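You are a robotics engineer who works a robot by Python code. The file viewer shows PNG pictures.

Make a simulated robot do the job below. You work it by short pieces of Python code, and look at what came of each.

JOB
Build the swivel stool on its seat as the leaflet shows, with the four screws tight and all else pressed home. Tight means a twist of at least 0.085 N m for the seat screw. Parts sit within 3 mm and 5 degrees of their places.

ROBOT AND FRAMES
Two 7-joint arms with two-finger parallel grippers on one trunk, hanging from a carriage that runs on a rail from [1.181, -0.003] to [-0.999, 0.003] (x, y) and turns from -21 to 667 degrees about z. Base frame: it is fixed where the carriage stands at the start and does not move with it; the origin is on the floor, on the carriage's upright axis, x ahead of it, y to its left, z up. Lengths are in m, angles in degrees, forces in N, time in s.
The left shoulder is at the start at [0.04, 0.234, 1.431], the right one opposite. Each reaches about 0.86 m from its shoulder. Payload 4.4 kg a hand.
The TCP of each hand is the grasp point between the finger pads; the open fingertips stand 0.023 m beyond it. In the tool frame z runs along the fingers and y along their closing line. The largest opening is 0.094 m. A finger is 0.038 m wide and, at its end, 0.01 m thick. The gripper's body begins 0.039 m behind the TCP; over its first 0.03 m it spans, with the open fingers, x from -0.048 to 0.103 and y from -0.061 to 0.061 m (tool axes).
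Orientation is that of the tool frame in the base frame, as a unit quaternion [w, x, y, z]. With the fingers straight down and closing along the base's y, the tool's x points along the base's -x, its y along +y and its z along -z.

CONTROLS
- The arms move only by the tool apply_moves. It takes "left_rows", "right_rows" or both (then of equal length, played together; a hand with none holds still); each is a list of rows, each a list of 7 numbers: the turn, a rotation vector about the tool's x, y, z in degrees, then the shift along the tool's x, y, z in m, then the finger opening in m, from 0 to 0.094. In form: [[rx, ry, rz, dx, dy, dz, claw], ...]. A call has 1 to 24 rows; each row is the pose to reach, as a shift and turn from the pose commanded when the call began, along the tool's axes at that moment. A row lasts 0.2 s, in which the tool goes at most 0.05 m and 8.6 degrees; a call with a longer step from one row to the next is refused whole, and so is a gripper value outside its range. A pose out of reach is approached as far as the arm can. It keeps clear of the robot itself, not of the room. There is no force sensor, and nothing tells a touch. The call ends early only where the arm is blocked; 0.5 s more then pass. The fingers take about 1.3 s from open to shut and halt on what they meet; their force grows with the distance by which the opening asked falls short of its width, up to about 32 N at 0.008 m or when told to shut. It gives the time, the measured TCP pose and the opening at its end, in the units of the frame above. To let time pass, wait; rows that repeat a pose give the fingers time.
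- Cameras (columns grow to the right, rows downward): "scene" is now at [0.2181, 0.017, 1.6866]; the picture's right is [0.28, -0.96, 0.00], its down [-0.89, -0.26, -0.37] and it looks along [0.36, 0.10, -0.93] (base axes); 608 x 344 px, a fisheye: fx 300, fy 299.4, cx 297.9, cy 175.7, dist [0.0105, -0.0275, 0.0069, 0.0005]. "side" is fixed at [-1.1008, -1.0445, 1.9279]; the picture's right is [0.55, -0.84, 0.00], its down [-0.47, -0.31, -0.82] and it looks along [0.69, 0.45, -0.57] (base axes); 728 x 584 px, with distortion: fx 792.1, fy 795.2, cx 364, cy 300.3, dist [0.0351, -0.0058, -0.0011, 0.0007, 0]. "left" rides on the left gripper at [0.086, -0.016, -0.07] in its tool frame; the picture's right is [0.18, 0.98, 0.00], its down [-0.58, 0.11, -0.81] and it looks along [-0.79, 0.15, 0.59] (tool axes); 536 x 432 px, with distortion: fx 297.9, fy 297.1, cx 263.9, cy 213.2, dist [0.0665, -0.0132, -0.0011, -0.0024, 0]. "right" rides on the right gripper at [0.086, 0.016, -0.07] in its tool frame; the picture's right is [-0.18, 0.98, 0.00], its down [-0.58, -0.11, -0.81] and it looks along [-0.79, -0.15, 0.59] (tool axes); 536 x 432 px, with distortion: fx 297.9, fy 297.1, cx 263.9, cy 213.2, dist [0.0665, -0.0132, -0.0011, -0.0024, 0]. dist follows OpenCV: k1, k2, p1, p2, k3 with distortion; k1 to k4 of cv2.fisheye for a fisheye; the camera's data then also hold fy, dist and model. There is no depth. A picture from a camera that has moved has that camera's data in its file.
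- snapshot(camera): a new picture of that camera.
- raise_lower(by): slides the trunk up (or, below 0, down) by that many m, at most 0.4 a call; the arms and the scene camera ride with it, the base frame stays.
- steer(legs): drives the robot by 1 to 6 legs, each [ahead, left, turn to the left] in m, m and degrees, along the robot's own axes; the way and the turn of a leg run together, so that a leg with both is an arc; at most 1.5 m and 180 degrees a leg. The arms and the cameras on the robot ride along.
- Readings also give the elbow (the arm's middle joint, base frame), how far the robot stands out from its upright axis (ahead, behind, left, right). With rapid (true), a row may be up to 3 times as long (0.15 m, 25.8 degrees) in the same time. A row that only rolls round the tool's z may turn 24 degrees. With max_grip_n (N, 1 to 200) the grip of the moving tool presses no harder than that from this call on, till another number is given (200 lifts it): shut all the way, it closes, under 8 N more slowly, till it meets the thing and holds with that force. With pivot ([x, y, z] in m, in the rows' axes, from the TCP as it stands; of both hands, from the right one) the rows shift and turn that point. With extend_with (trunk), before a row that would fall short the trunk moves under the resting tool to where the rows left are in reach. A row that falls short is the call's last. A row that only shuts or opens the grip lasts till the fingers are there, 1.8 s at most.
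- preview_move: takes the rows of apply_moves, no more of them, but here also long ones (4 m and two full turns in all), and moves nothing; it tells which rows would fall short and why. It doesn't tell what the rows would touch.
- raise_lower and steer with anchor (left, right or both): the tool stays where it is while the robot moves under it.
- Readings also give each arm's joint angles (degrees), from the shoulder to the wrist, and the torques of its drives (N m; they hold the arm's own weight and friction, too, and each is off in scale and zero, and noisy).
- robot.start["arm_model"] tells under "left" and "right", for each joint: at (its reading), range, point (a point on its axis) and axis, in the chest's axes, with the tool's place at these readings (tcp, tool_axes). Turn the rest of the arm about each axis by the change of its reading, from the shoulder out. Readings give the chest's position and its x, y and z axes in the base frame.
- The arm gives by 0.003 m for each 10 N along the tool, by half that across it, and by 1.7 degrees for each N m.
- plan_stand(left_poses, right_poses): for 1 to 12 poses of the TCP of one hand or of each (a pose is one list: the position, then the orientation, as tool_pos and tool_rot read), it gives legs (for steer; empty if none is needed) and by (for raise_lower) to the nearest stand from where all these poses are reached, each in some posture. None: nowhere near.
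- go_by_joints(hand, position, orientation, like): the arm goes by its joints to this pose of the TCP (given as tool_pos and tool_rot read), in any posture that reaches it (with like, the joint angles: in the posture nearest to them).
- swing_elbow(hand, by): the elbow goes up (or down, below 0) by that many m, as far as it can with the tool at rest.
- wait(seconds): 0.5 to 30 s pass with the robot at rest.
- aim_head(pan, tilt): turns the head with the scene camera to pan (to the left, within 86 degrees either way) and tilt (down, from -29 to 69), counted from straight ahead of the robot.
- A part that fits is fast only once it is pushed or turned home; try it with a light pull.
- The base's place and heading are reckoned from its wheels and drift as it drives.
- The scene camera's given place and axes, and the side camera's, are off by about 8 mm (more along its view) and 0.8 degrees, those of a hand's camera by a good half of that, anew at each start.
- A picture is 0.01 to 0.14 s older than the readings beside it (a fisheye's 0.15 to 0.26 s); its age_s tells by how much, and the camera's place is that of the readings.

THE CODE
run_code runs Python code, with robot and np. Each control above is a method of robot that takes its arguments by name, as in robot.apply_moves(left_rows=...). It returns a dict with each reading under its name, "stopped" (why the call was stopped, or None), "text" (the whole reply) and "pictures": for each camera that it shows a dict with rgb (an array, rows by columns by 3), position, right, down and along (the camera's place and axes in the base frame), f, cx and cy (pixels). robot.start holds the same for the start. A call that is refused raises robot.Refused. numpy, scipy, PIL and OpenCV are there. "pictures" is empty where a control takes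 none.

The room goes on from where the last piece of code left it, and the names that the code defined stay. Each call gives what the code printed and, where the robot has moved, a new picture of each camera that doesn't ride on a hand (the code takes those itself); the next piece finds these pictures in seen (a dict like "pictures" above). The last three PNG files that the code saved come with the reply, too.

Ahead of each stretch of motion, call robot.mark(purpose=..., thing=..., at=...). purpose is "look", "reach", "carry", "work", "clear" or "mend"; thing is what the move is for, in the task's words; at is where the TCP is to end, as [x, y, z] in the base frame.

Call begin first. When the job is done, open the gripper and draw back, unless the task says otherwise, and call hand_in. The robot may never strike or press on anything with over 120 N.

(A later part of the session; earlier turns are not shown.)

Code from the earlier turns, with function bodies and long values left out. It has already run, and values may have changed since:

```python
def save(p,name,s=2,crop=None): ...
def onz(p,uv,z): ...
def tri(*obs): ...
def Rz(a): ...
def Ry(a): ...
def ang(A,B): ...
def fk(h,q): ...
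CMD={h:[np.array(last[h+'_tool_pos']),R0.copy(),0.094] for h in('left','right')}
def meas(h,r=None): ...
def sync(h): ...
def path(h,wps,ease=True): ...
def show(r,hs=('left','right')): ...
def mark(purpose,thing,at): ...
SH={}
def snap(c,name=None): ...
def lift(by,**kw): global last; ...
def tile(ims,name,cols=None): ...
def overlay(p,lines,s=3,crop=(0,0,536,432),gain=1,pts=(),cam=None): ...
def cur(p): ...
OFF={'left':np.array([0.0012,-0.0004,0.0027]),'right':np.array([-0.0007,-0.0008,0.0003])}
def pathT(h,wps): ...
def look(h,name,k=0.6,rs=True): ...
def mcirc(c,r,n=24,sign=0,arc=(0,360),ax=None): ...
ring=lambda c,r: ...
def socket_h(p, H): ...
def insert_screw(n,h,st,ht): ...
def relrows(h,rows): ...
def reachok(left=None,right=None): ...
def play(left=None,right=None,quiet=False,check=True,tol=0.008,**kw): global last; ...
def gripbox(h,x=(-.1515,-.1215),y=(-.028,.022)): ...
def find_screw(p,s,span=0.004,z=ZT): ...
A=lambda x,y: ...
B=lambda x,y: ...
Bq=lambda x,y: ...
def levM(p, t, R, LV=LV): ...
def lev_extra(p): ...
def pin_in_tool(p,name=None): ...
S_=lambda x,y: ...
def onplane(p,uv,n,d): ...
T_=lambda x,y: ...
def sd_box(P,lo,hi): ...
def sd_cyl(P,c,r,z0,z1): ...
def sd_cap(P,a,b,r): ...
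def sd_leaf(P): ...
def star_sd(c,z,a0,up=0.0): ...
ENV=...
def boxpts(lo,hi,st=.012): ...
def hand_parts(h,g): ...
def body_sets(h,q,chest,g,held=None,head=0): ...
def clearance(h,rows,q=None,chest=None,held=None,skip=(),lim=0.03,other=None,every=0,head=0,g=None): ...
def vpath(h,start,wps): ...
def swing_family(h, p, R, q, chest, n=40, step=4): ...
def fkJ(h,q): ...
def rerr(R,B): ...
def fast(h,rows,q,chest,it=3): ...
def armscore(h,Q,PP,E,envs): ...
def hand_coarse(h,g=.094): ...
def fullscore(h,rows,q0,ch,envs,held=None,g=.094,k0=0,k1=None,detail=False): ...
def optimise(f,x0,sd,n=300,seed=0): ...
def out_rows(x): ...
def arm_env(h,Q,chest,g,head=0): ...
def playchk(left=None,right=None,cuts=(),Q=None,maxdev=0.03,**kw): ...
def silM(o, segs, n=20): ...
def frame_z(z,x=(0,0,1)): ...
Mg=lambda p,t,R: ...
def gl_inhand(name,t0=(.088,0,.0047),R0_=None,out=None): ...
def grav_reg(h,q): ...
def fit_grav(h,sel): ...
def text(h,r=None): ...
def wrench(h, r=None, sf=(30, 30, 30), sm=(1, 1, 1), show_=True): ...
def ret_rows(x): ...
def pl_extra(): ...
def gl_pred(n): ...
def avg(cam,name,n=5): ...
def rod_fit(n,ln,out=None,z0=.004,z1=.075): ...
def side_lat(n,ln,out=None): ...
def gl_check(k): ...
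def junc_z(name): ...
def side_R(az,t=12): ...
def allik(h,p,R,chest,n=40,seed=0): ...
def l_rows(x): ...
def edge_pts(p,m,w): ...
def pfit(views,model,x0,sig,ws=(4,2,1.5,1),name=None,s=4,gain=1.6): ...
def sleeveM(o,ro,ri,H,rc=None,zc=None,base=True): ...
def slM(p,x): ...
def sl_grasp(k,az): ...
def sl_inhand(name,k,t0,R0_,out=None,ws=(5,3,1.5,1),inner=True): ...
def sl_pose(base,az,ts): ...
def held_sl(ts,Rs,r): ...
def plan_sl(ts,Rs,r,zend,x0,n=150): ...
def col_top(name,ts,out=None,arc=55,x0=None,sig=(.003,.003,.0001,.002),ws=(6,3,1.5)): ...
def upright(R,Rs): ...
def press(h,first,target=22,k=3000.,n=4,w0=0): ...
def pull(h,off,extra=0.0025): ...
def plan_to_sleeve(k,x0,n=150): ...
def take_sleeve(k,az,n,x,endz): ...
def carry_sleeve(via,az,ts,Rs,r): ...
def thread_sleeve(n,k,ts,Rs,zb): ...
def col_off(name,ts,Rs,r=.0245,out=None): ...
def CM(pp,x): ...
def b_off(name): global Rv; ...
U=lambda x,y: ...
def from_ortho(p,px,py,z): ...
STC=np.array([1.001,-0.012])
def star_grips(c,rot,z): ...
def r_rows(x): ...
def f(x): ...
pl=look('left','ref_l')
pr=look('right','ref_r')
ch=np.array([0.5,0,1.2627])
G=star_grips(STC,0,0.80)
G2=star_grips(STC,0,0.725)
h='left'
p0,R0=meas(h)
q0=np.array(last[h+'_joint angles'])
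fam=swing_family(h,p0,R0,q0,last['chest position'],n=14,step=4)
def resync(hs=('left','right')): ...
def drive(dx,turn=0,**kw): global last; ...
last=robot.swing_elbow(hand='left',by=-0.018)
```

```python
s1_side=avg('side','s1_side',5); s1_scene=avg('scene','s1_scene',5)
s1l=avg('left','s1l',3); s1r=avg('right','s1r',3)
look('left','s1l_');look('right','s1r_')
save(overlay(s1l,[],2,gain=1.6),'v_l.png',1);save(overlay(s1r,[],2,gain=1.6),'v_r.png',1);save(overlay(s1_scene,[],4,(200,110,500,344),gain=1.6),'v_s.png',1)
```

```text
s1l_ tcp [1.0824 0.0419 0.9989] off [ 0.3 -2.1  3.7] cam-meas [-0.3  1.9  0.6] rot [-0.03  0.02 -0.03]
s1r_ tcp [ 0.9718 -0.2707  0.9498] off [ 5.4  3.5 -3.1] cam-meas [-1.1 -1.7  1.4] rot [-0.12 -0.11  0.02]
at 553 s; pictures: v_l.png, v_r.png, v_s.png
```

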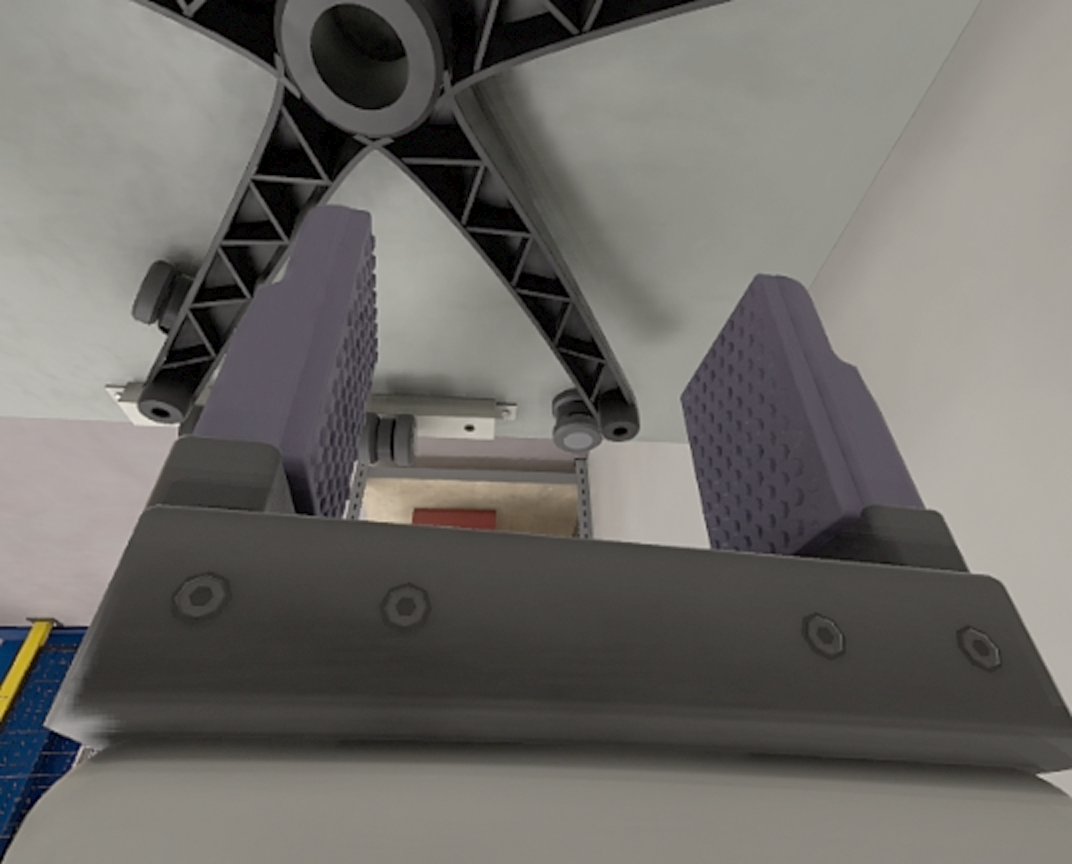

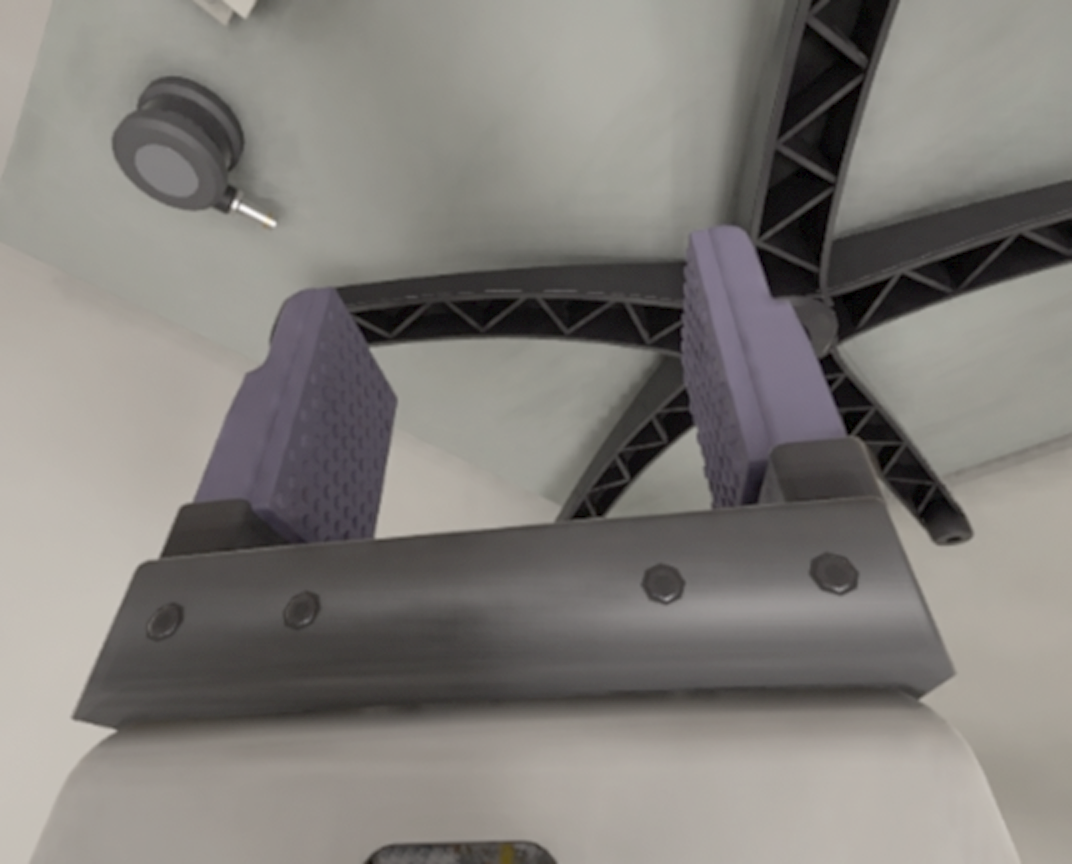

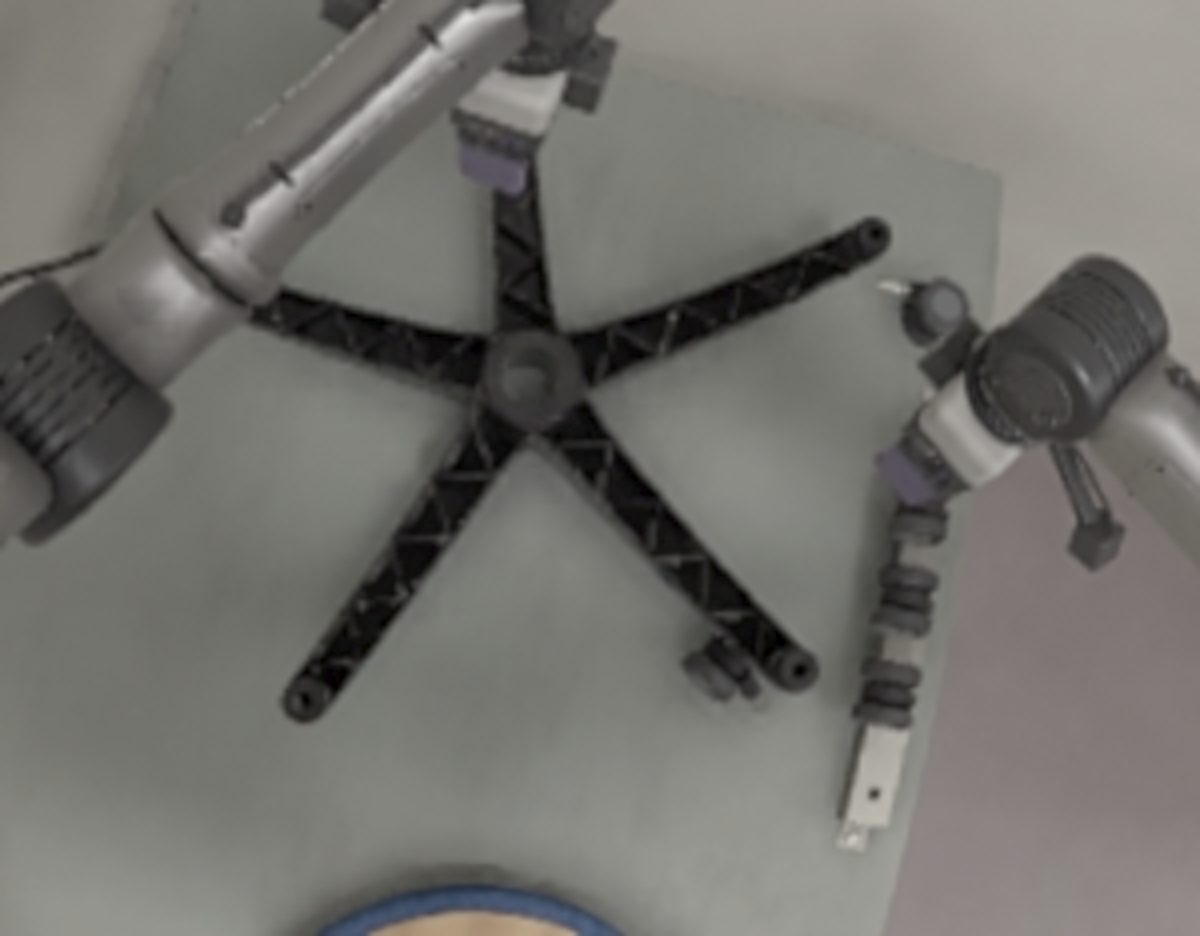

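```python
L=cur(s1l);Rr_=cur(s1r);S=cur(s1_scene);SD=cur(s1_side)
u2=lambda x,y:((x+.5)/2-.5,(y+.5)/2-.5)
u4=lambda x,y:((x+.5)/4-.5+200,(y+.5)/4-.5+110)
print(onz(L,u2(358,54),0.744),onz(S,u4(531,378),0.744))
print(onz(L,u2(161,411),0.785),onz(S,u4(799,669),0.785))
print(onz(L,u2(620,431),0.785),onz(S,u4(875,236),0.785))
print(onz(Rr_,u2(951,538),0.785),onz(S,u4(304,701),0.785))
save(overlay(s1_side,[],6,(360,135,600,300),gain=1.7),'v_sd.png',1)
```

```text
[ 1.     -0.0095  0.744 ] [ 0.998  -0.0132  0.744 ]
[ 0.8253 -0.2506  0.785 ] [ 0.8261 -0.2517  0.785 ]
[ 1.1735 -0.253   0.785 ] [ 1.1715 -0.2533  0.785 ]
[1.0025 0.2807 0.785 ] [0.7191 0.0788 0.785 ]
at 553 s; pictures: v_sd.png
```

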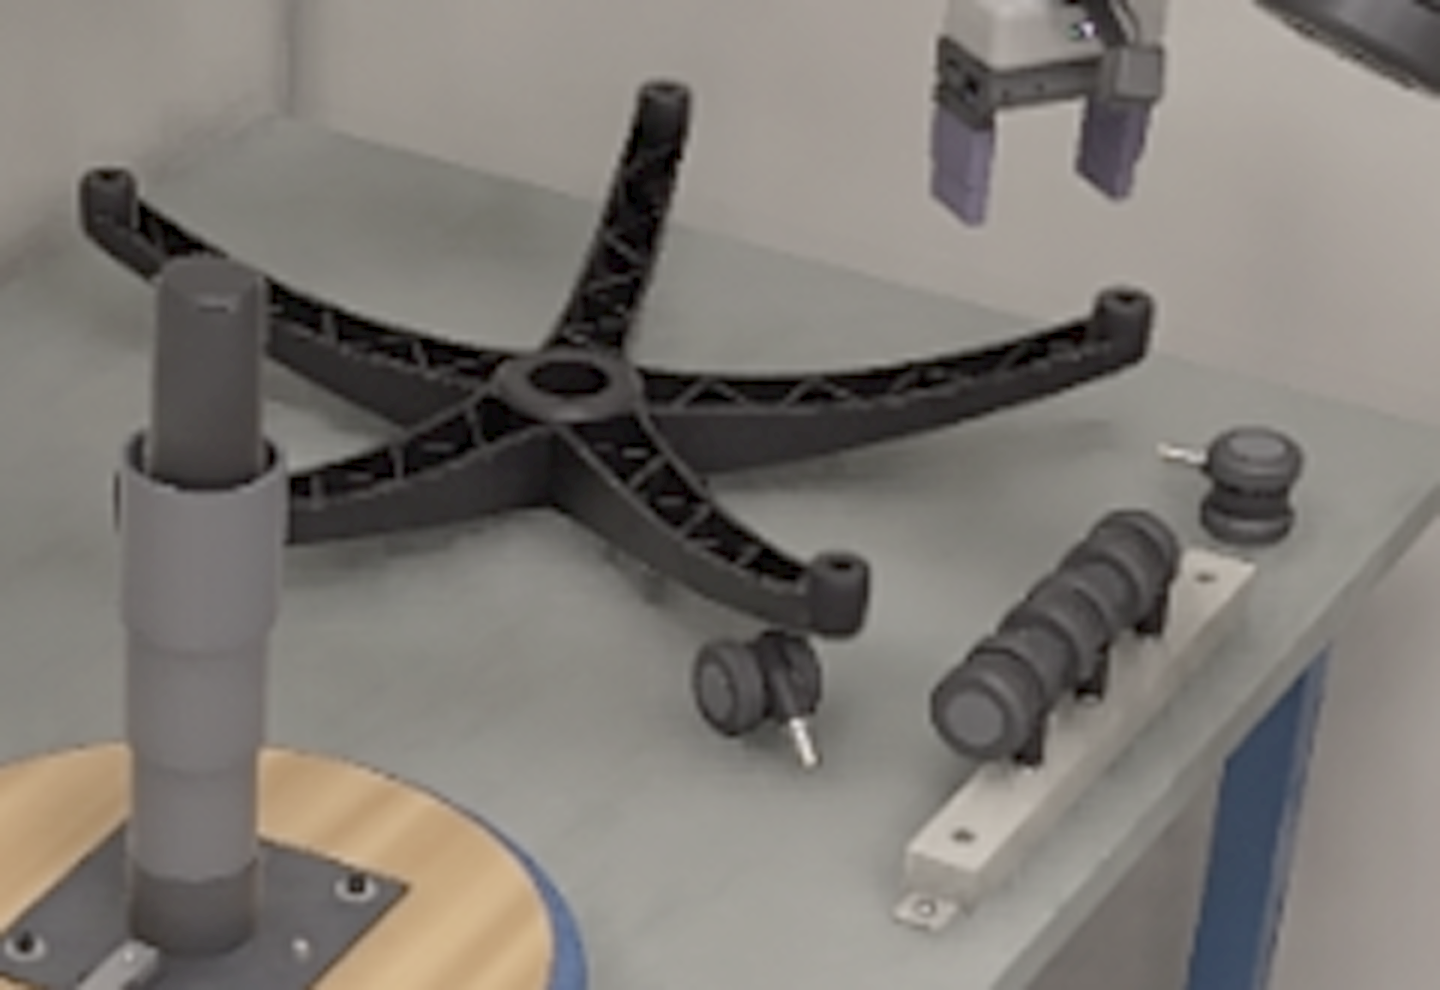

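```python
u6=lambda x,y:((x+.5)/6-.5+360,(y+.5)/6-.5+135)
print('hub',tri((L,u2(358,54)),(S,u4(531,378)),(SD,u6(567,378))))
print('234',tri((L,u2(161,411)),(S,u4(799,669)),(SD,u6(840,564))))
print('306',tri((L,u2(620,431)),(S,u4(875,236)),(SD,u6(1124,296))))
print('90',tri((Rr_,u2(951,538)),(SD,u6(106,178))))
def legpts(x,k,sgn,rs):
    cx,cy,a0,z0,za,zb,w0,w1,w2=x[:9];a=np.radians(a0+72*k);u=np.array([np.cos(a),np.sin(a),0]);v=np.array([-np.sin(a),np.cos(a),0]);s=(rs-.11)/.1
    return np.array([cx,cy,0])+rs[:,None]*u+sgn*(w0+w1*s+w2*s*s)[:,None]*v+np.outer(z0+za*s+zb*s*s,[0,0,1])
x0=[1.000,-0.011,18.2,0.737,0.006,0.005,0.021,-0.004,0.0]
rs=np.linspace(.06,.27,15)
ims=[]
for p in (s1l,s1r):
    ims.append(overlay(p,[legpts(x0,k,sg,rs) for k in range(5) for sg in(1,-1)]+[ring([1.0,-0.011,.744],.04),ring([1.0,-0.011,.744],.024)],2,(0,0,536,280),gain=1.7))
tile(ims,'v.png',1)
```

```text
hub (array([ 0.9993, -0.012 ,  0.7418]), array([0.0015, 0.0014, 0.0008]))
234 (array([ 0.8255, -0.2521,  0.7842]), array([0.001 , 0.0007, 0.0007]))
306 (array([ 1.1729, -0.2534,  0.785 ]), array([0.0007, 0.0012, 0.0007]))
90 (array([1.0036, 0.2881, 0.7817]), array([0.0004, 0.0004]))
at 553 s; pictures: v.png
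```

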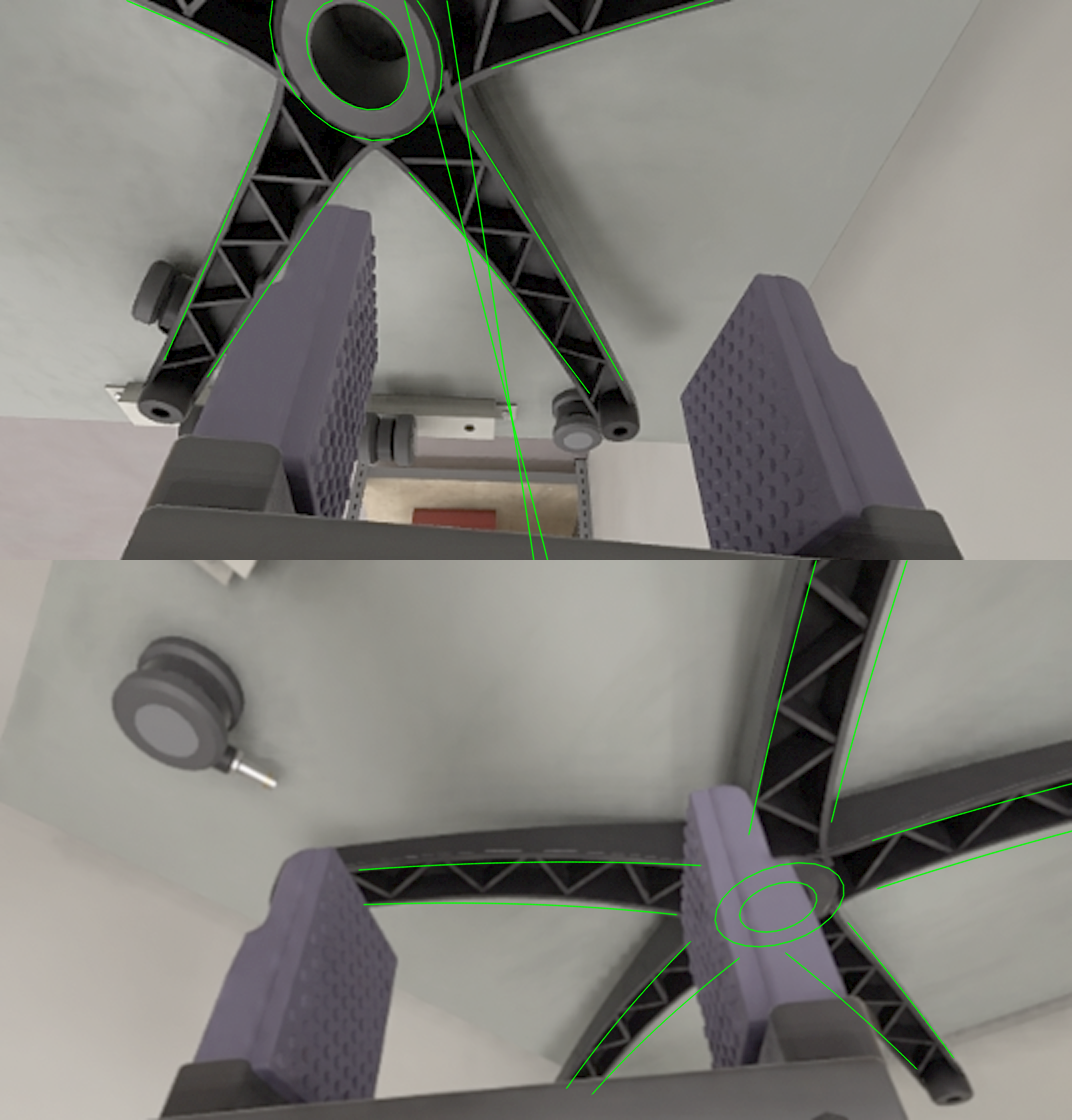

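```python
def starmodel(p,x):
    out=[];o=np.array(p['position'])
    for k in range(5):
        a=np.radians(x[2]+72*k);u=np.array([np.cos(a),np.sin(a),0]);v=np.array([-np.sin(a),np.cos(a),0])
        side=(o-[x[0],x[1],0])@v
        for sg in(1,-1):
            P=legpts(x,k,sg,np.linspace(.07,.25,19));T=np.gradient(P,axis=0);T/=np.linalg.norm(T,axis=1)[:,None]
            if sg*side<0.012:
                vis=((P-o)@np.array(p['along']))/np.linalg.norm(P-o,axis=1)>.62
                out.append(np.c_[P,T,np.zeros(len(P))][np.ones(len(P),bool)])
    out.append(mcirc([x[0],x[1],x[9]],x[10],24))
    return np.concatenate(out)
def sm2(p,x):
    m=starmodel(p,x);d=m[:,:3]-p['position'];c=d@np.array(p['along'])/np.linalg.norm(d,axis=1)
    m=m.copy();m[c<.6,:3]=p['position']+np.array(p['along'])*.3+np.array(p['right'])*.35;return m
x0=[1.000,-0.012,18.0,0.733,0.008,0.005,0.021,-0.004,0.0,.742,.0235]
xs,qq=pfit([L,Rr_],sm2,x0,[.003,.003,.5,.006,.006,.004,.002,.002,.001,.002,.001],ws=(5,3,2,1.5),name='v.png',s=1)
print(np.round(xs,4),qq)
```

```text
[ 0.9995 -0.0146 18.2355  0.7364  0.0005  0.0096  0.0195 -0.0026  0.0014  0.7384  0.0237] (108, 0.16)
at 553 s; pictures: v.png
```

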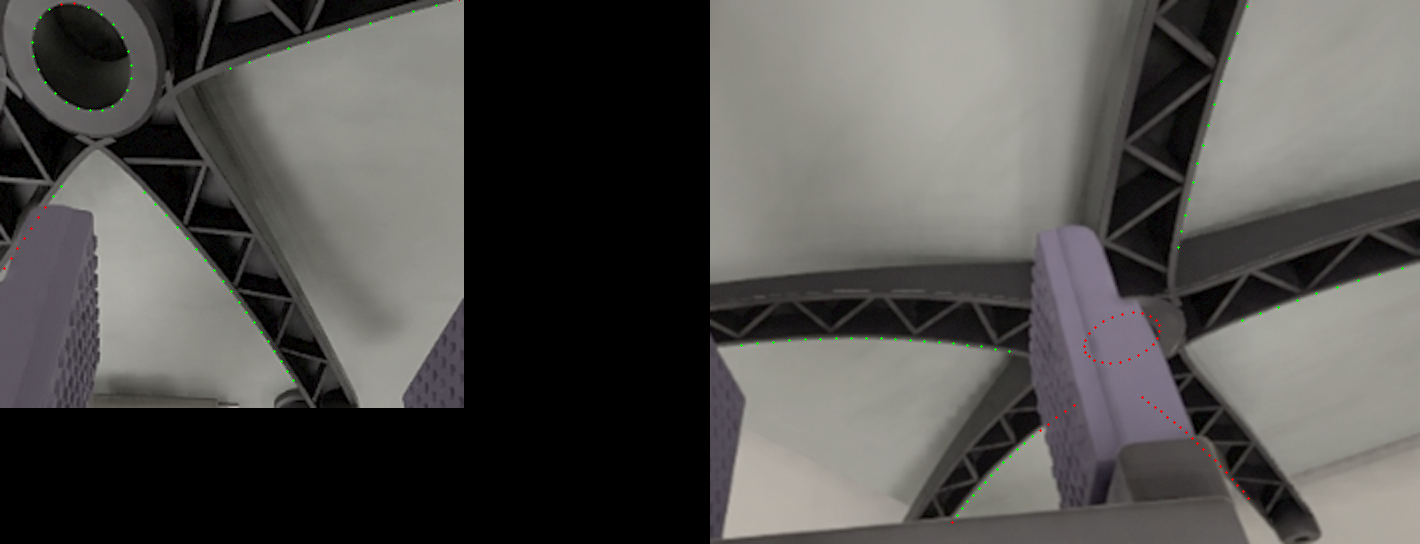

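```python
STC=np.array([0.9997,-0.0133])
def star_sd(c,z,a0,up=0.0):
    # z: top of the hub
    rs=np.array([.04,.11,.16,.21,.25,.285]);s=(rs-.11)/.1;top=z-.004+.0005*s+.0096*s*s;top[0]=z-.002;hh=np.interp(rs,[.04,.285],[.056,.024]);w=np.interp(rs,[.04,.11,.285],[.026,.0197,.016])
    def f(P):
        d=sd_cyl(P,np.array(c),.042,z-.06,z)
        for k in range(5):
            a=np.radians(a0+72*k);u=np.array([np.cos(a),np.sin(a)]);v=np.array([-u[1],u[0]]);D=P[:,:2]-np.array(c)[:2];r=D@u;t=np.abs(D@v);rc=np.clip(r,.04,.285)
            zt=np.interp(rc,rs,top);zb=zt-np.interp(rc,rs,hh);e=np.c_[np.abs(r-rc),t-np.interp(rc,rs,w),np.maximum(P[:,2]-zt,zb-P[:,2])]
            dd=np.linalg.norm(np.maximum(e,0),axis=1)+np.minimum(e[:,1:].max(1),0)*(e[:,0]==0)
            d=np.minimum(d,dd);d=np.minimum(d,sd_cyl(P,np.r_[np.array(c)[:2]+.3*u],.017,z+.004,z+.045))
        return d
    return f
ENV['star']=star_sd(STC,.741,18.2)
ch=np.array(last['chest position'])+[0,0,-.10]
G=star_grips(STC,0,0.785); G2=star_grips(STC,0,0.723)
RW={}
for h in ('left','right'):
    st=[CMD[h][0]+OFF[h]+[0,0,-0.10],CMD[h][1],CMD[h][2]]
    RW[h]=vpath(h,st,[G[h],G2[h]])
    Q=clearance(h,RW[h],None,ch,lim=0.06)
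print(OFF)
```

```text
left 15 rows; end q [  32.   16.  -58.   73.   36.  -81. -141.] elb [0.76 0.31 0.96] short 0.000 margin [ 98.  23.  89.  61. 127.   8.  31.] max step 6.0
   close: [('finger', 'star', -20, 13), ('elbow', 'wall', -19, 12), ('upper', 'wall', -4, 12), ('finger', 'bench', 19, 14), ('body', 'star', 22, 14), ('conn', 'star', 31, 14), ('cam', 'star', 49, 14)]
right 16 rows; end q [ 27.  21. -61.  87.  34. -83.  95.] elb [ 0.73 -0.35  0.95] short 0.000 margin [ 93.  44.  77.  42. 105.  23.  76.] max step 8.0
   close: [('finger', 'star', -20, 14), ('finger', 'bench', 19, 15), ('body', 'star', 22, 15), ('conn', 'star', 31, 15), ('cam', 'star', 38, 15), ('finger', 'crack', 45, 3)]
{'left': array([ 0.0001, -0.0016,  0.0034]), 'right': array([ 0.0056,  0.0036, -0.003 ])}
at 553 s; pictures: none, as the robot has not moved
```

```python
import types,dis,builtins
def gl(code):
    s={i.argval for i in dis.get_instructions(code) if i.opname in('LOAD_GLOBAL','LOAD_NAME')}
    for c in code.co_consts:
        if isinstance(c,types.CodeType): s|=gl(c)
    return s
use={}
for n_,f_ in list(globals().items()):
    fs=[f_] if isinstance(f_,types.FunctionType) else ([v for v in f_.values() if isinstance(v,types.FunctionType)] if n_=='ENV' else [])
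    for ff in fs:
        if ff.__code__.co_filename.startswith('code'):
            for g_ in gl(ff.__code__):
                if g_ in globals() and not callable(globals()[g_]) and not isinstance(globals()[g_],types.ModuleType): use.setdefault(g_,[]).append(n_)
print({k:v[:4] for k,v in use.items()})
```

```text
{'R0': ['down', 'w_inhand', 'pick_washer', 'pick_screw'], 'AM': ['fk', 'ik', 'predict', 'clearance'], 'last': ['meas', 'snap', 'lift', 'predict'], 'CMD': ['sync', 'rel', 'pv', 'path'], 'robot': ['pv', 'play', 'mark', 'snap'], 'CAM': ['vcam', 'snap', 'BA', 'onray'], 'OFF': ['play', 'goT', 'pathT', 'look'], 'LOG': ['play', 'roll', 'fit_grav'], 'CAMN': ['snap', 'BA'], 'SH': ['snap', 'BA', 'pick_washer', 'head_gap'], 'BAX': ['cur', 'BA'], 'OBS': ['ob', 'BA'], 'FIX': ['BA'], 'TV': ['BA'], 'TVS': ['BA'], 'PLANES': ['BA'], 'PT': ['BA'], 'TV0': ['BA'], 'TF': ['BA'], 'RR': ['W'], 'tt': ['W'], 'GAM': ['efit', 'edges_at', 'edge_pts'], 'PM': ['plateM', 'seatM', 'seatI', 'hole'], 'HR': ['plateM', '_plateM2'], 'lat': ['M'], 'z0': ['M'], 'sides': ['M'], 'r_': ['M'], 'COL': ['M', 'ENV', 'plan_sl', 'col_top'], 'z1': ['M'], 'PL': ['hole', 'fitplate', 'ENV', 'ENV'], 'PY': ['hole', 'fitplate', 'fit_at', 'pl_extra'], 'WTH': ['washerS', 'find_washer', 'release_washer', 'screw_hover'], 'ZT': ['find_washer', 'hover_washer', 'pick_washer', 'fit_cyl'], 'COVER': ['washers_extra', 'release_washer', '_plateM2'], 'TP': ['track'], 'TM': ['track'], 'ZTIP': ['set_washer'], 'ZS': ['pick_screw'], 'WOFF': ['screw_hover', 'insert_screw'], 'TQ0': ['tq'], 'RL': ['pin_in_tool'], 'HP': ['body_sets'], 'ENV': ['clearance', 'armscore', 'fullscore', 'plan_sl'], 'ARM': ['fkJ', 'armscore', 'fullscore', 'grav_reg'], 'I3': ['fkJ', 'grav_reg'], 'pL': ['out_rows'], 'RLft': ['out_rows'], 'G': ['out_rows'], 'P0':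 ['ret_rows'], 'GRV': ['text'], 'EN': ['f0', 'plan_sl', 'plan_to_sleeve'], 'ch': ['f0'], 'heldB': ['f0'], 'qg': ['f0'], 'TPg': ['gl_check', 'junc_z'], 'st': ['l_rows'], 'Pl': ['l_rows'], 'Rl': ['l_rows'], 'Rn': ['r_rows'], 'Pn': ['r_rows'], 'Z0': ['sl_grasp', 'take_sleeve'], 'TS': ['sl_grasp', 'sl_inhand', 'sl_pose', 'plan_sl'], 'HG': ['sl_grasp', 'take_sleeve'], 'SL': ['sl_grasp', 'take_sleeve'], 'SLD': ['sl_inhand', 'take_sleeve'], 'CT': ['plan_sl', 'col_top', 'carry_sleeve', 'thread_sleeve'], 'Rv': ['CM', 'b_off'], 'ts': ['CM', 'b_off'], 'RGR': ['star_grips']}
at 553 s; pictures: none, as the robot has not moved
```

```python
R0=np.diag([-1.,1,-1])
def down(yaw=0,tilt=0): return Rz(yaw)@Ry(-tilt)@np.diag([-1.,1,-1])
print(ang(down(-96),CMD['left'][1]),ang(down(54),CMD['right'][1]))
G=star_grips(STC,0,0.785); G2=star_grips(STC,0,0.723)
RW={}
for h in ('left','right'):
    st=[CMD[h][0]+OFF[h]+[0,0,-0.10],CMD[h][1],CMD[h][2]]
    RW[h]=vpath(h,st,[G[h],G2[h]])
    Q=clearance(h,RW[h],None,ch,lim=0.06)
```

```text
0.46903111978601614 0.3405346352451451
left 7 rows; end q [ 22.   6. -35.  73.  17. -88. -59.] elb [0.72 0.26 0.92] short 0.000 margin [ 88.  24. 112.  61. 142.   8. 111.] max step 6.0
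   close: [('finger', 'star', 14, 5), ('finger', 'bench', 19, 6), ('body', 'star', 24, 6), ('cam', 'star', 26, 6), ('conn', 'star', 31, 6), ('elbow', 'wall', 43, 4), ('upper', 'wall', 58, 4)]
right 8 rows; end q [ 38.  25. -79.  86.  44. -75.   8.] elb [ 0.77 -0.37  0.99] short 0.000 margin [104.  48.  68.  42. 106.  32. 161.] max step 5.0
   close: [('finger', 'star', 13, 5), ('finger', 'bench', 19, 7), ('body', 'star', 24, 7), ('cam', 'star', 26, 7), ('conn', 'star', 31, 7), ('finger', 'crack', 48, 1)]
at 553 s; pictures: none, as the robot has not moved
```

```python
mark('reach','star base',G2['left'][0])
lift(-0.10)
G=star_grips(STC,0,0.785)
playchk(pathT('left',[G['left']]),pathT('right',[G['right']]),tol=0.012)
s2l=look('left','s2l');s2r=look('right','s2r')
tile([overlay(p,[legpts(xs,k,sg,rs[:12]) for k in ks for sg in(1,-1)]+[ring([*STC,.741],.0237)],1.6,gain=1.7) for p,ks in ((s2l,(1,2,3,4)),(s2r,(3,0,1,2)))],'v.png')
```

```text
left pos [1.0835 0.0414 0.8992] err [ 1.5 -2.5  4. ] rot [-0.  -0.1  0.2] grip 0.07 q [40.2, -0.3, -34.6, 73.3, 22.2, -106.8, -61.7] elb [0.8144, 0.2113, 0.9915] tq [19.56, -4.86, 4.26, 7.01, -0.12, -0.06, 0.17]
right pos [ 0.9724 -0.2706  0.8503] err [ 6.1  3.6 -2.6] rot [ 0.   0.  -0.1] grip 0.0699 q [45.1, 49.2, -70.5, 101.8, 59.3, -80.2, -3.7] elb [0.747, -0.4985, 1.0816] tq [14.93, 5.76, 7.49, 2.9, -0.17, 0.16, -0.11]
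t 555.1 chest [0.5116, -0.0018, 1.2628] stopped None
left pos [1.0011 0.0955 0.7849] err [ 1.9 -2.8  3.3] rot [-0.1 -0.1 -0. ] grip 0.07 q [23.1, 7.8, -34.8, 83.4, 19.3, -98.2, -56.5] elb [0.7207, 0.2683, 0.9283] tq [14.95, -3.06, 4.09, 7.43, -0.07, -0.3, 0.14]
right pos [ 0.9365 -0.1027  0.7835] err [ 6.8  3.4 -4.5] rot [ 0.4  0.1 -0.2] grip 0.0699 q [40.5, 28.1, -76.0, 95.9, 46.4, -82.9, 11.1] elb [0.783, -0.3856, 1.0017] tq [15.19, 1.78, 6.8, 4.7, -0.07, 0.01, 0.0]
t 556.7 chest [0.5114, -0.0018, 1.2627] stopped None
s2l tcp [1.0002 0.096  0.7858] off [ 0.9 -2.3  4.2] cam-meas [-1.9  1.   1.9] rot [-0.19 -0.04 -0.14]
s2r tcp [ 0.9366 -0.1033  0.7835] off [ 6.8  2.8 -4.5] cam-meas [ 0.1 -1.3 -0. ] rot [ 0.29  0.03 -0.18]
at 557 s; pictures: scene, side, v.png
```

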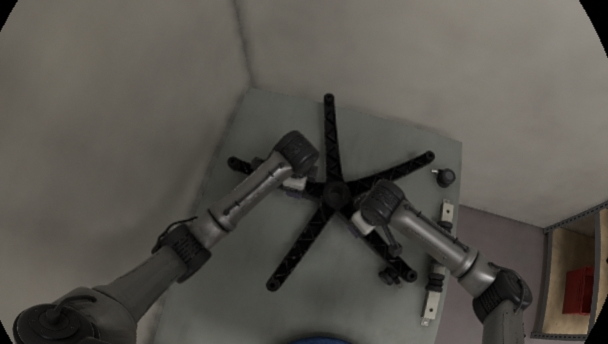

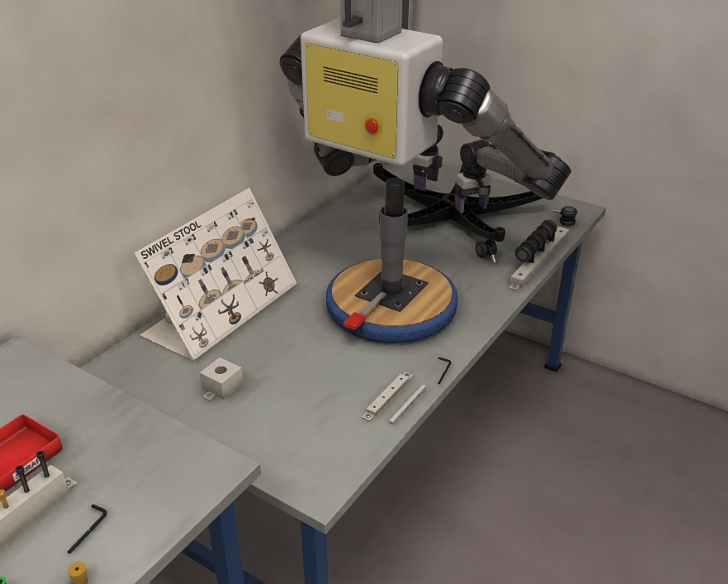

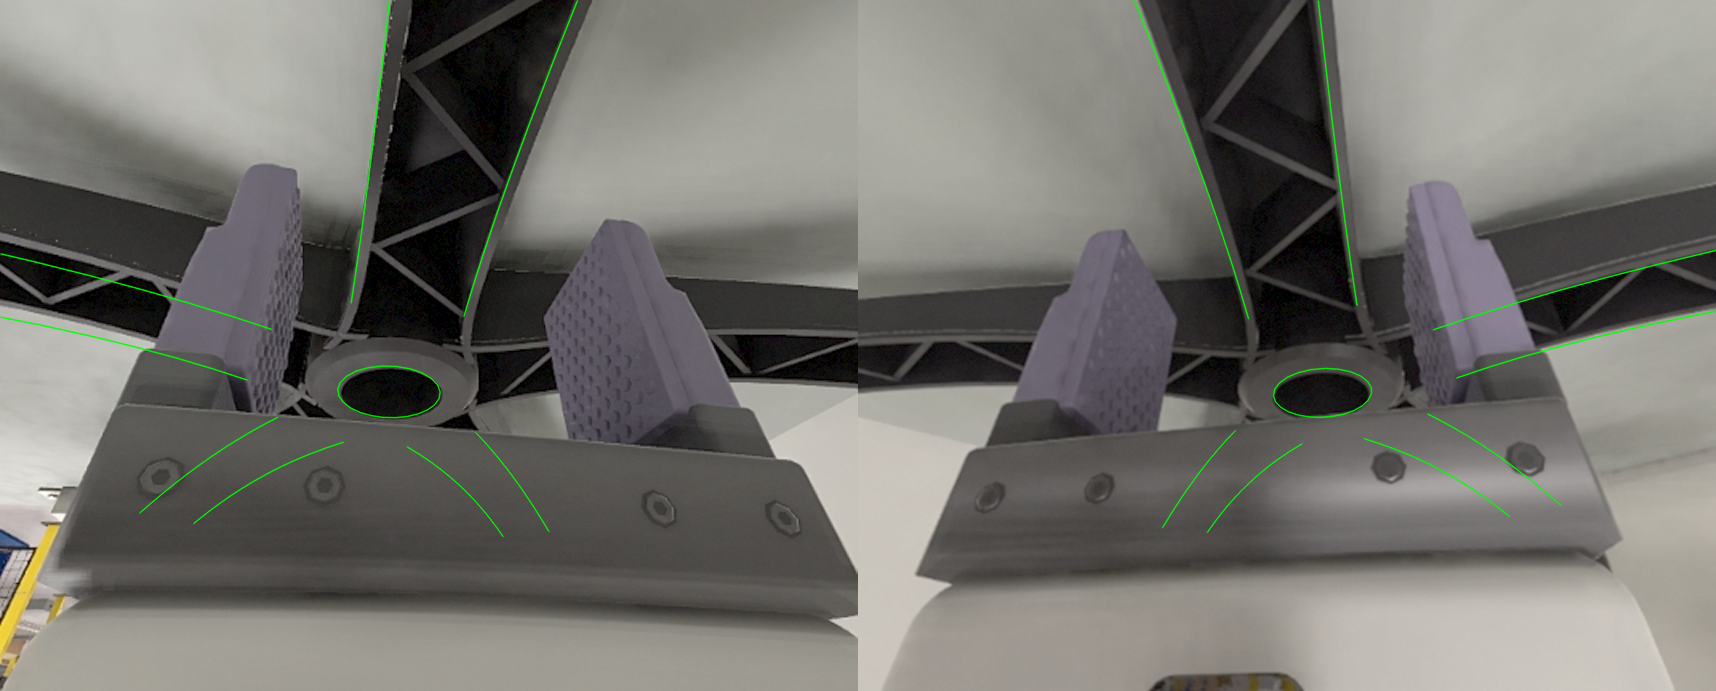

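```python
def ownleg(k):
    def M(p,x):
        y=[x[0],x[1],x[2],x[3],xs[4],xs[5],x[4],x[5],xs[8]];out=[]
        for sg in(1,-1):
            P=legpts(y,k,sg,np.linspace(.075,.155,17));T=np.gradient(P,axis=0);T/=np.linalg.norm(T,axis=1)[:,None];out.append(np.c_[P,T,np.zeros(len(P))])
        out.append(mcirc([x[0],x[1],x[6]],x[7],24));return np.concatenate(out)
    return M
FS={}
for h,p,k in (('left',s2l,1),('right',s2r,3)):
    x,qq=pfit([cur(p)],ownleg(k),[*STC,18.2,.735,.020,-.003,.741,.0237],[.003,.003,.7,.002,.002,.002,.001,.001],ws=(6,3,2,1.5),name='v_%s.png'%h,s=1)
    FS[h]=x;print(h,np.round(x,4),qq)
```

```text
left [ 1.0012 -0.0146 19.4668  0.745   0.0192 -0.0059  0.7412  0.0237] (53, 0.12)
right [ 1.0011 -0.0126 17.6756  0.7331  0.0218 -0.0032  0.742   0.0236] (52, 0.09)
at 557 s; pictures: v_left.png, v_right.png
```

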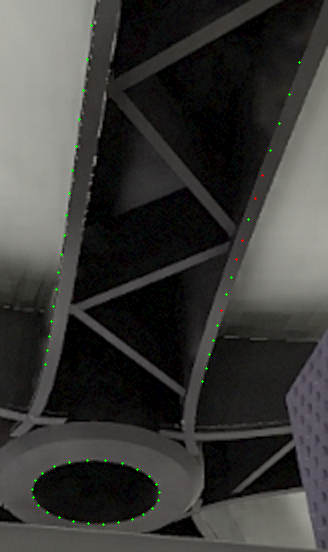

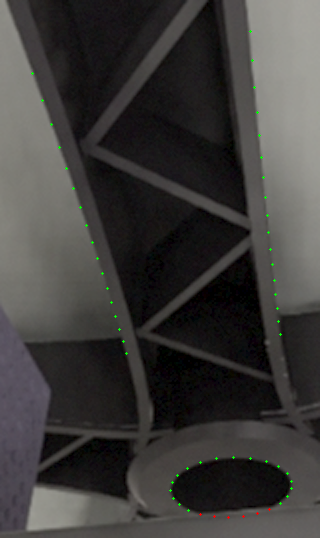

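```python
xr=FS['right']
x,qq=pfit([cur(s2l)],ownleg(1),[1.0012,-.0146,18.2,.7335,.0215,-.0032,.741,.0237],[.002,.002,.7,.001,.001,.001,.001,.001],ws=(3,2,1.5),name='v_left.png',s=1);FS['left']=x;print(np.round(x,4),qq)
for h,k in (('left',1),('right',3)):
    x=FS[h];a_=np.radians(x[2]+72*k);print(h,np.round(x[:2]+.11*np.array([np.cos(a_),np.sin(a_)]),4),x[2]+72*k,G[h][0])
```

```text
[ 1.0013 -0.0149 18.0926  0.7337  0.0216 -0.0029  0.741   0.0238] (57, 0.09)
left [1.0011 0.0951] 90.09262005266484 [0.9993 0.0967 0.785 ]
right [ 0.936  -0.1012] 233.6755681114393 [ 0.9354 -0.1025  0.785 ]
at 557 s; pictures: v_left.png
```

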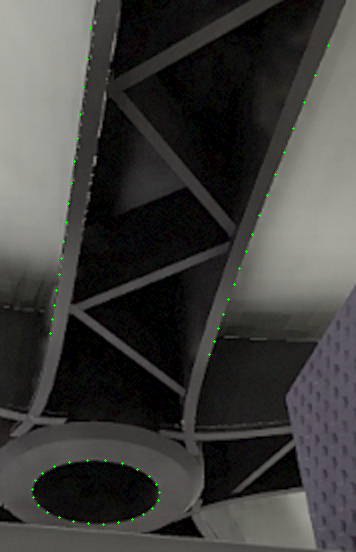

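```python
TG={'left':np.array([1.0011,0.0951,.720]),'right':np.array([.9360,-.1012,.720])}
mark('reach','star base',TG['left'])
play(pathT('left',[(TG['left'],None,.062,.025)]),pathT('right',[(TG['right'],None,.062,.025)]),tol=0.012)
w0={h:wrench(h) for h in TG}
play([(CMD['left'][0],CMD['left'][1],0.)],[(CMD['right'][0],CMD['right'][1],0.)],tol=0.012)
w1={h:wrench(h) for h in TG}
s3l=look('left','s3l',rs=False);s3r=look('right','s3r',rs=False)
tile([overlay(p,[ring([*FS[h][:2],.7415],.0237)],1.6,gain=1.7) for p,h in ((s3l,'left'),(s3r,'right'))],'v.png')
```

```text
left pos [1.0027 0.0944 0.7188] err [ 2.2 -2.7  2.7] rot [0.2 0.2 0.1] grip 0.0618 q [23.1, 6.0, -36.2, 71.1, 18.1, -87.1, -58.5] elb [0.7208, 0.2523, 0.9268] tq [14.7, -2.62, 4.03, 8.06, -0.03, -0.28, 0.25]
right pos [ 0.9348 -0.1008  0.7195] err [ 5.2  3.5 -4.4] rot [-0.1  0.1 -0. ] grip 0.0616 q [38.0, 24.9, -78.8, 85.7, 44.0, -74.9, 8.4] elb [0.7737, -0.367, 0.9855] tq [14.87, 1.31, 6.22, 4.89, -0.13, 0.07, -0.02]
t 558.0 chest [0.5114, -0.0017, 1.2623] stopped None
left F [ 2.3 -1.4 -1.4] M [ 0.23  0.28 -0.01] sd [1.76 1.   1.12 0.19 0.3  0.03]
right F [ 2.1  1.4 -1.6] M [-0.19  0.36  0.03] sd [1.25 1.14 1.16 0.21 0.23 0.03]
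left pos [1.0023 0.0943 0.7187] err [ 1.8 -2.8  2.6] rot [ 0.2  0.2 -0.1] grip 0.0478 q [23.0, 6.1, -36.2, 71.1, 18.1, -87.2, -58.6] elb [0.7207, 0.2564, 0.9275] tq [15.07, -3.29, 4.04, 8.06, 0.05, -0.01, 0.45]
right pos [ 0.9354 -0.1023  0.7199] err [ 5.8  2.  -4. ] rot [-0.1  0.1 -0. ] grip 0.0474 q [38.0, 24.9, -78.8, 85.6, 44.0, -74.8, 8.3] elb [0.7737, -0.367, 0.9855] tq [14.69, -0.61, 5.97, 5.49, 0.19, 0.32, -0.01]
t 559.3 chest [0.5114, -0.0019, 1.2623] stopped None
left F [ 0.6  0.3 -0.3] M [ 0.16  0.19 -0.21] sd [1.76 1.   1.13 0.19 0.3  0.03]
right F [ 1.8 -1.9 -0.8] M [-0.03  0.13  0.04] sd [1.25 1.14 1.17 0.21 0.23 0.03]
s3l tcp [1.0016 0.0946 0.7189] off [ 1.1 -2.6  2.8] cam-meas [-1.4  0.6  0.4] rot [ 0.09  0.09 -0.05]
s3r tcp [ 0.9357 -0.1019  0.72  ] off [ 6.1  2.5 -3.9] cam-meas [0.7 0.9 0.2] rot [-0.2   0.07  0.09]
at 559 s; pictures: scene, side, v.png
```

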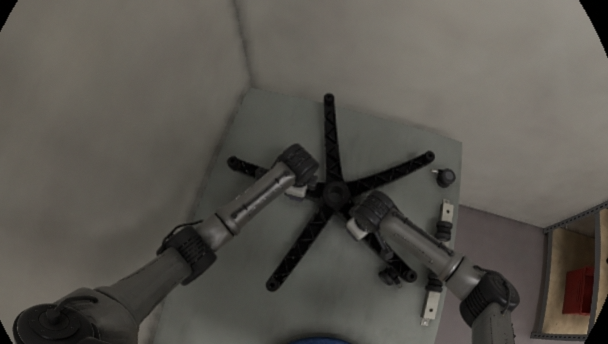

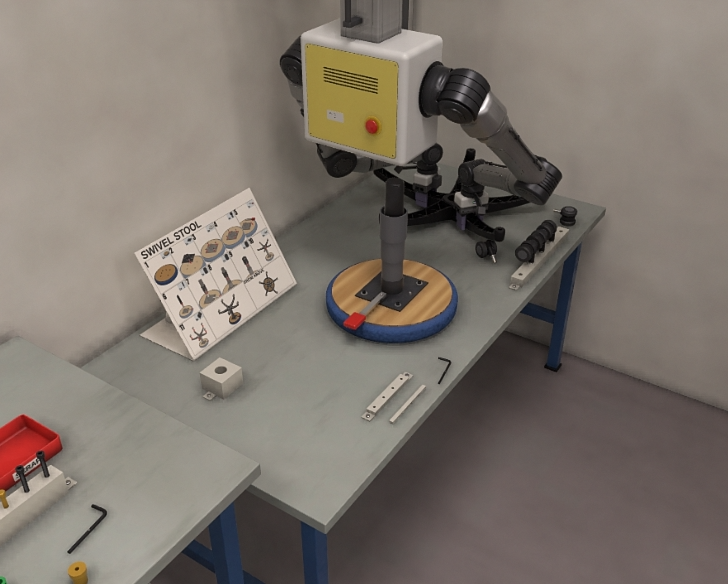

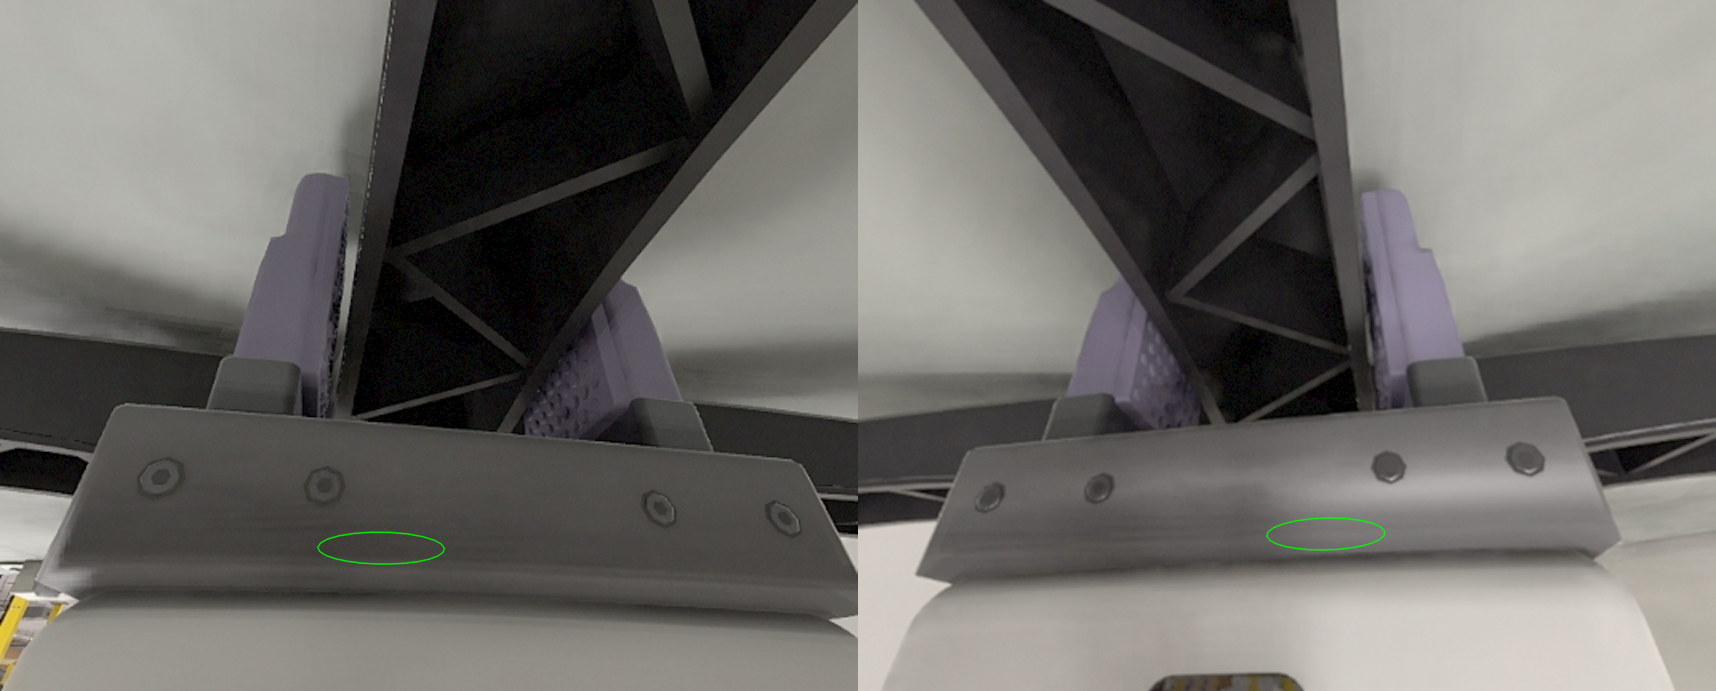

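```python
HUB0=np.array([1.0012,-0.0137,0.7412])
HT={h:(SH[n]['Rt'].T@(np.r_[FS[h][:2],.7412]-SH[n]['tcp'])) for h,n in (('left','s3l'),('right','s3r'))};print(HT)
RS0={h:SH[n]['Rt'].copy() for h,n in (('left','s3l'),('right','s3r'))}
g_scene=avg('scene','g_scene',4);g_side=avg('side','g_side',4)
mark('carry','star base',(0.40,-0.015,1.125))
play(path('left',[(CMD['left'][0]+[0,0,.035],None,None,.012)]),path('right',[(CMD['right'][0]+[0,0,.035],None,None,.012)]),tol=0.014)
w2={h:wrench(h) for h in TG}
s4l=snap('left','s4l');s4r=snap('right','s4r')
tile([np.abs(s4l['rgb'].astype(int)-s3l['rgb']).clip(0,60).astype(np.uint8)*4,np.abs(s4r['rgb'].astype(int)-s3r['rgb']).clip(0,60).astype(np.uint8)*4],'v.png')
print(s4l['tcp']-s3l['tcp'],s4r['tcp']-s3r['tcp'])
```

```text
{'left': array([-0.1095, -0.0004, -0.0221]), 'right': array([-0.1107, -0.0006, -0.0212])}
left pos [0.9989 0.0948 0.7541] err [-1.6 -2.3  3. ] rot [0.6 0.4 0.3] grip 0.0478 q [23.2, 7.2, -35.8, 77.9, 18.8, -93.7, -57.0] elb [0.7222, 0.2624, 0.9267] tq [19.36, -2.18, 5.85, 10.09, -0.33, -0.11, 0.17]
right pos [ 0.9353 -0.1002  0.7548] err [ 5.7  4.1 -4.1] rot [-0.   0.5  0.2] grip 0.0474 q [39.6, 26.7, -77.6, 91.5, 45.7, -79.4, 9.7] elb [0.7817, -0.3728, 0.999] tq [18.52, 2.24, 8.1, 5.53, -0.45, -0.4, 0.18]
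t 560.6 chest [0.5115, -0.0014, 1.2621] stopped None
left F [-1.2 -2.8 -8.1] M [0.3  0.03 0.07] sd [1.67 1.   0.97 0.19 0.28 0.03]
right F [ 1.1  2.8 -8.2] M [0.19 0.32 0.23] sd [1.21 1.16 1.06 0.22 0.23 0.03]
[-0.0026  0.0009  0.035 ] [-0.0005  0.0006  0.035 ]
at 561 s; pictures: scene, side, v.png
```

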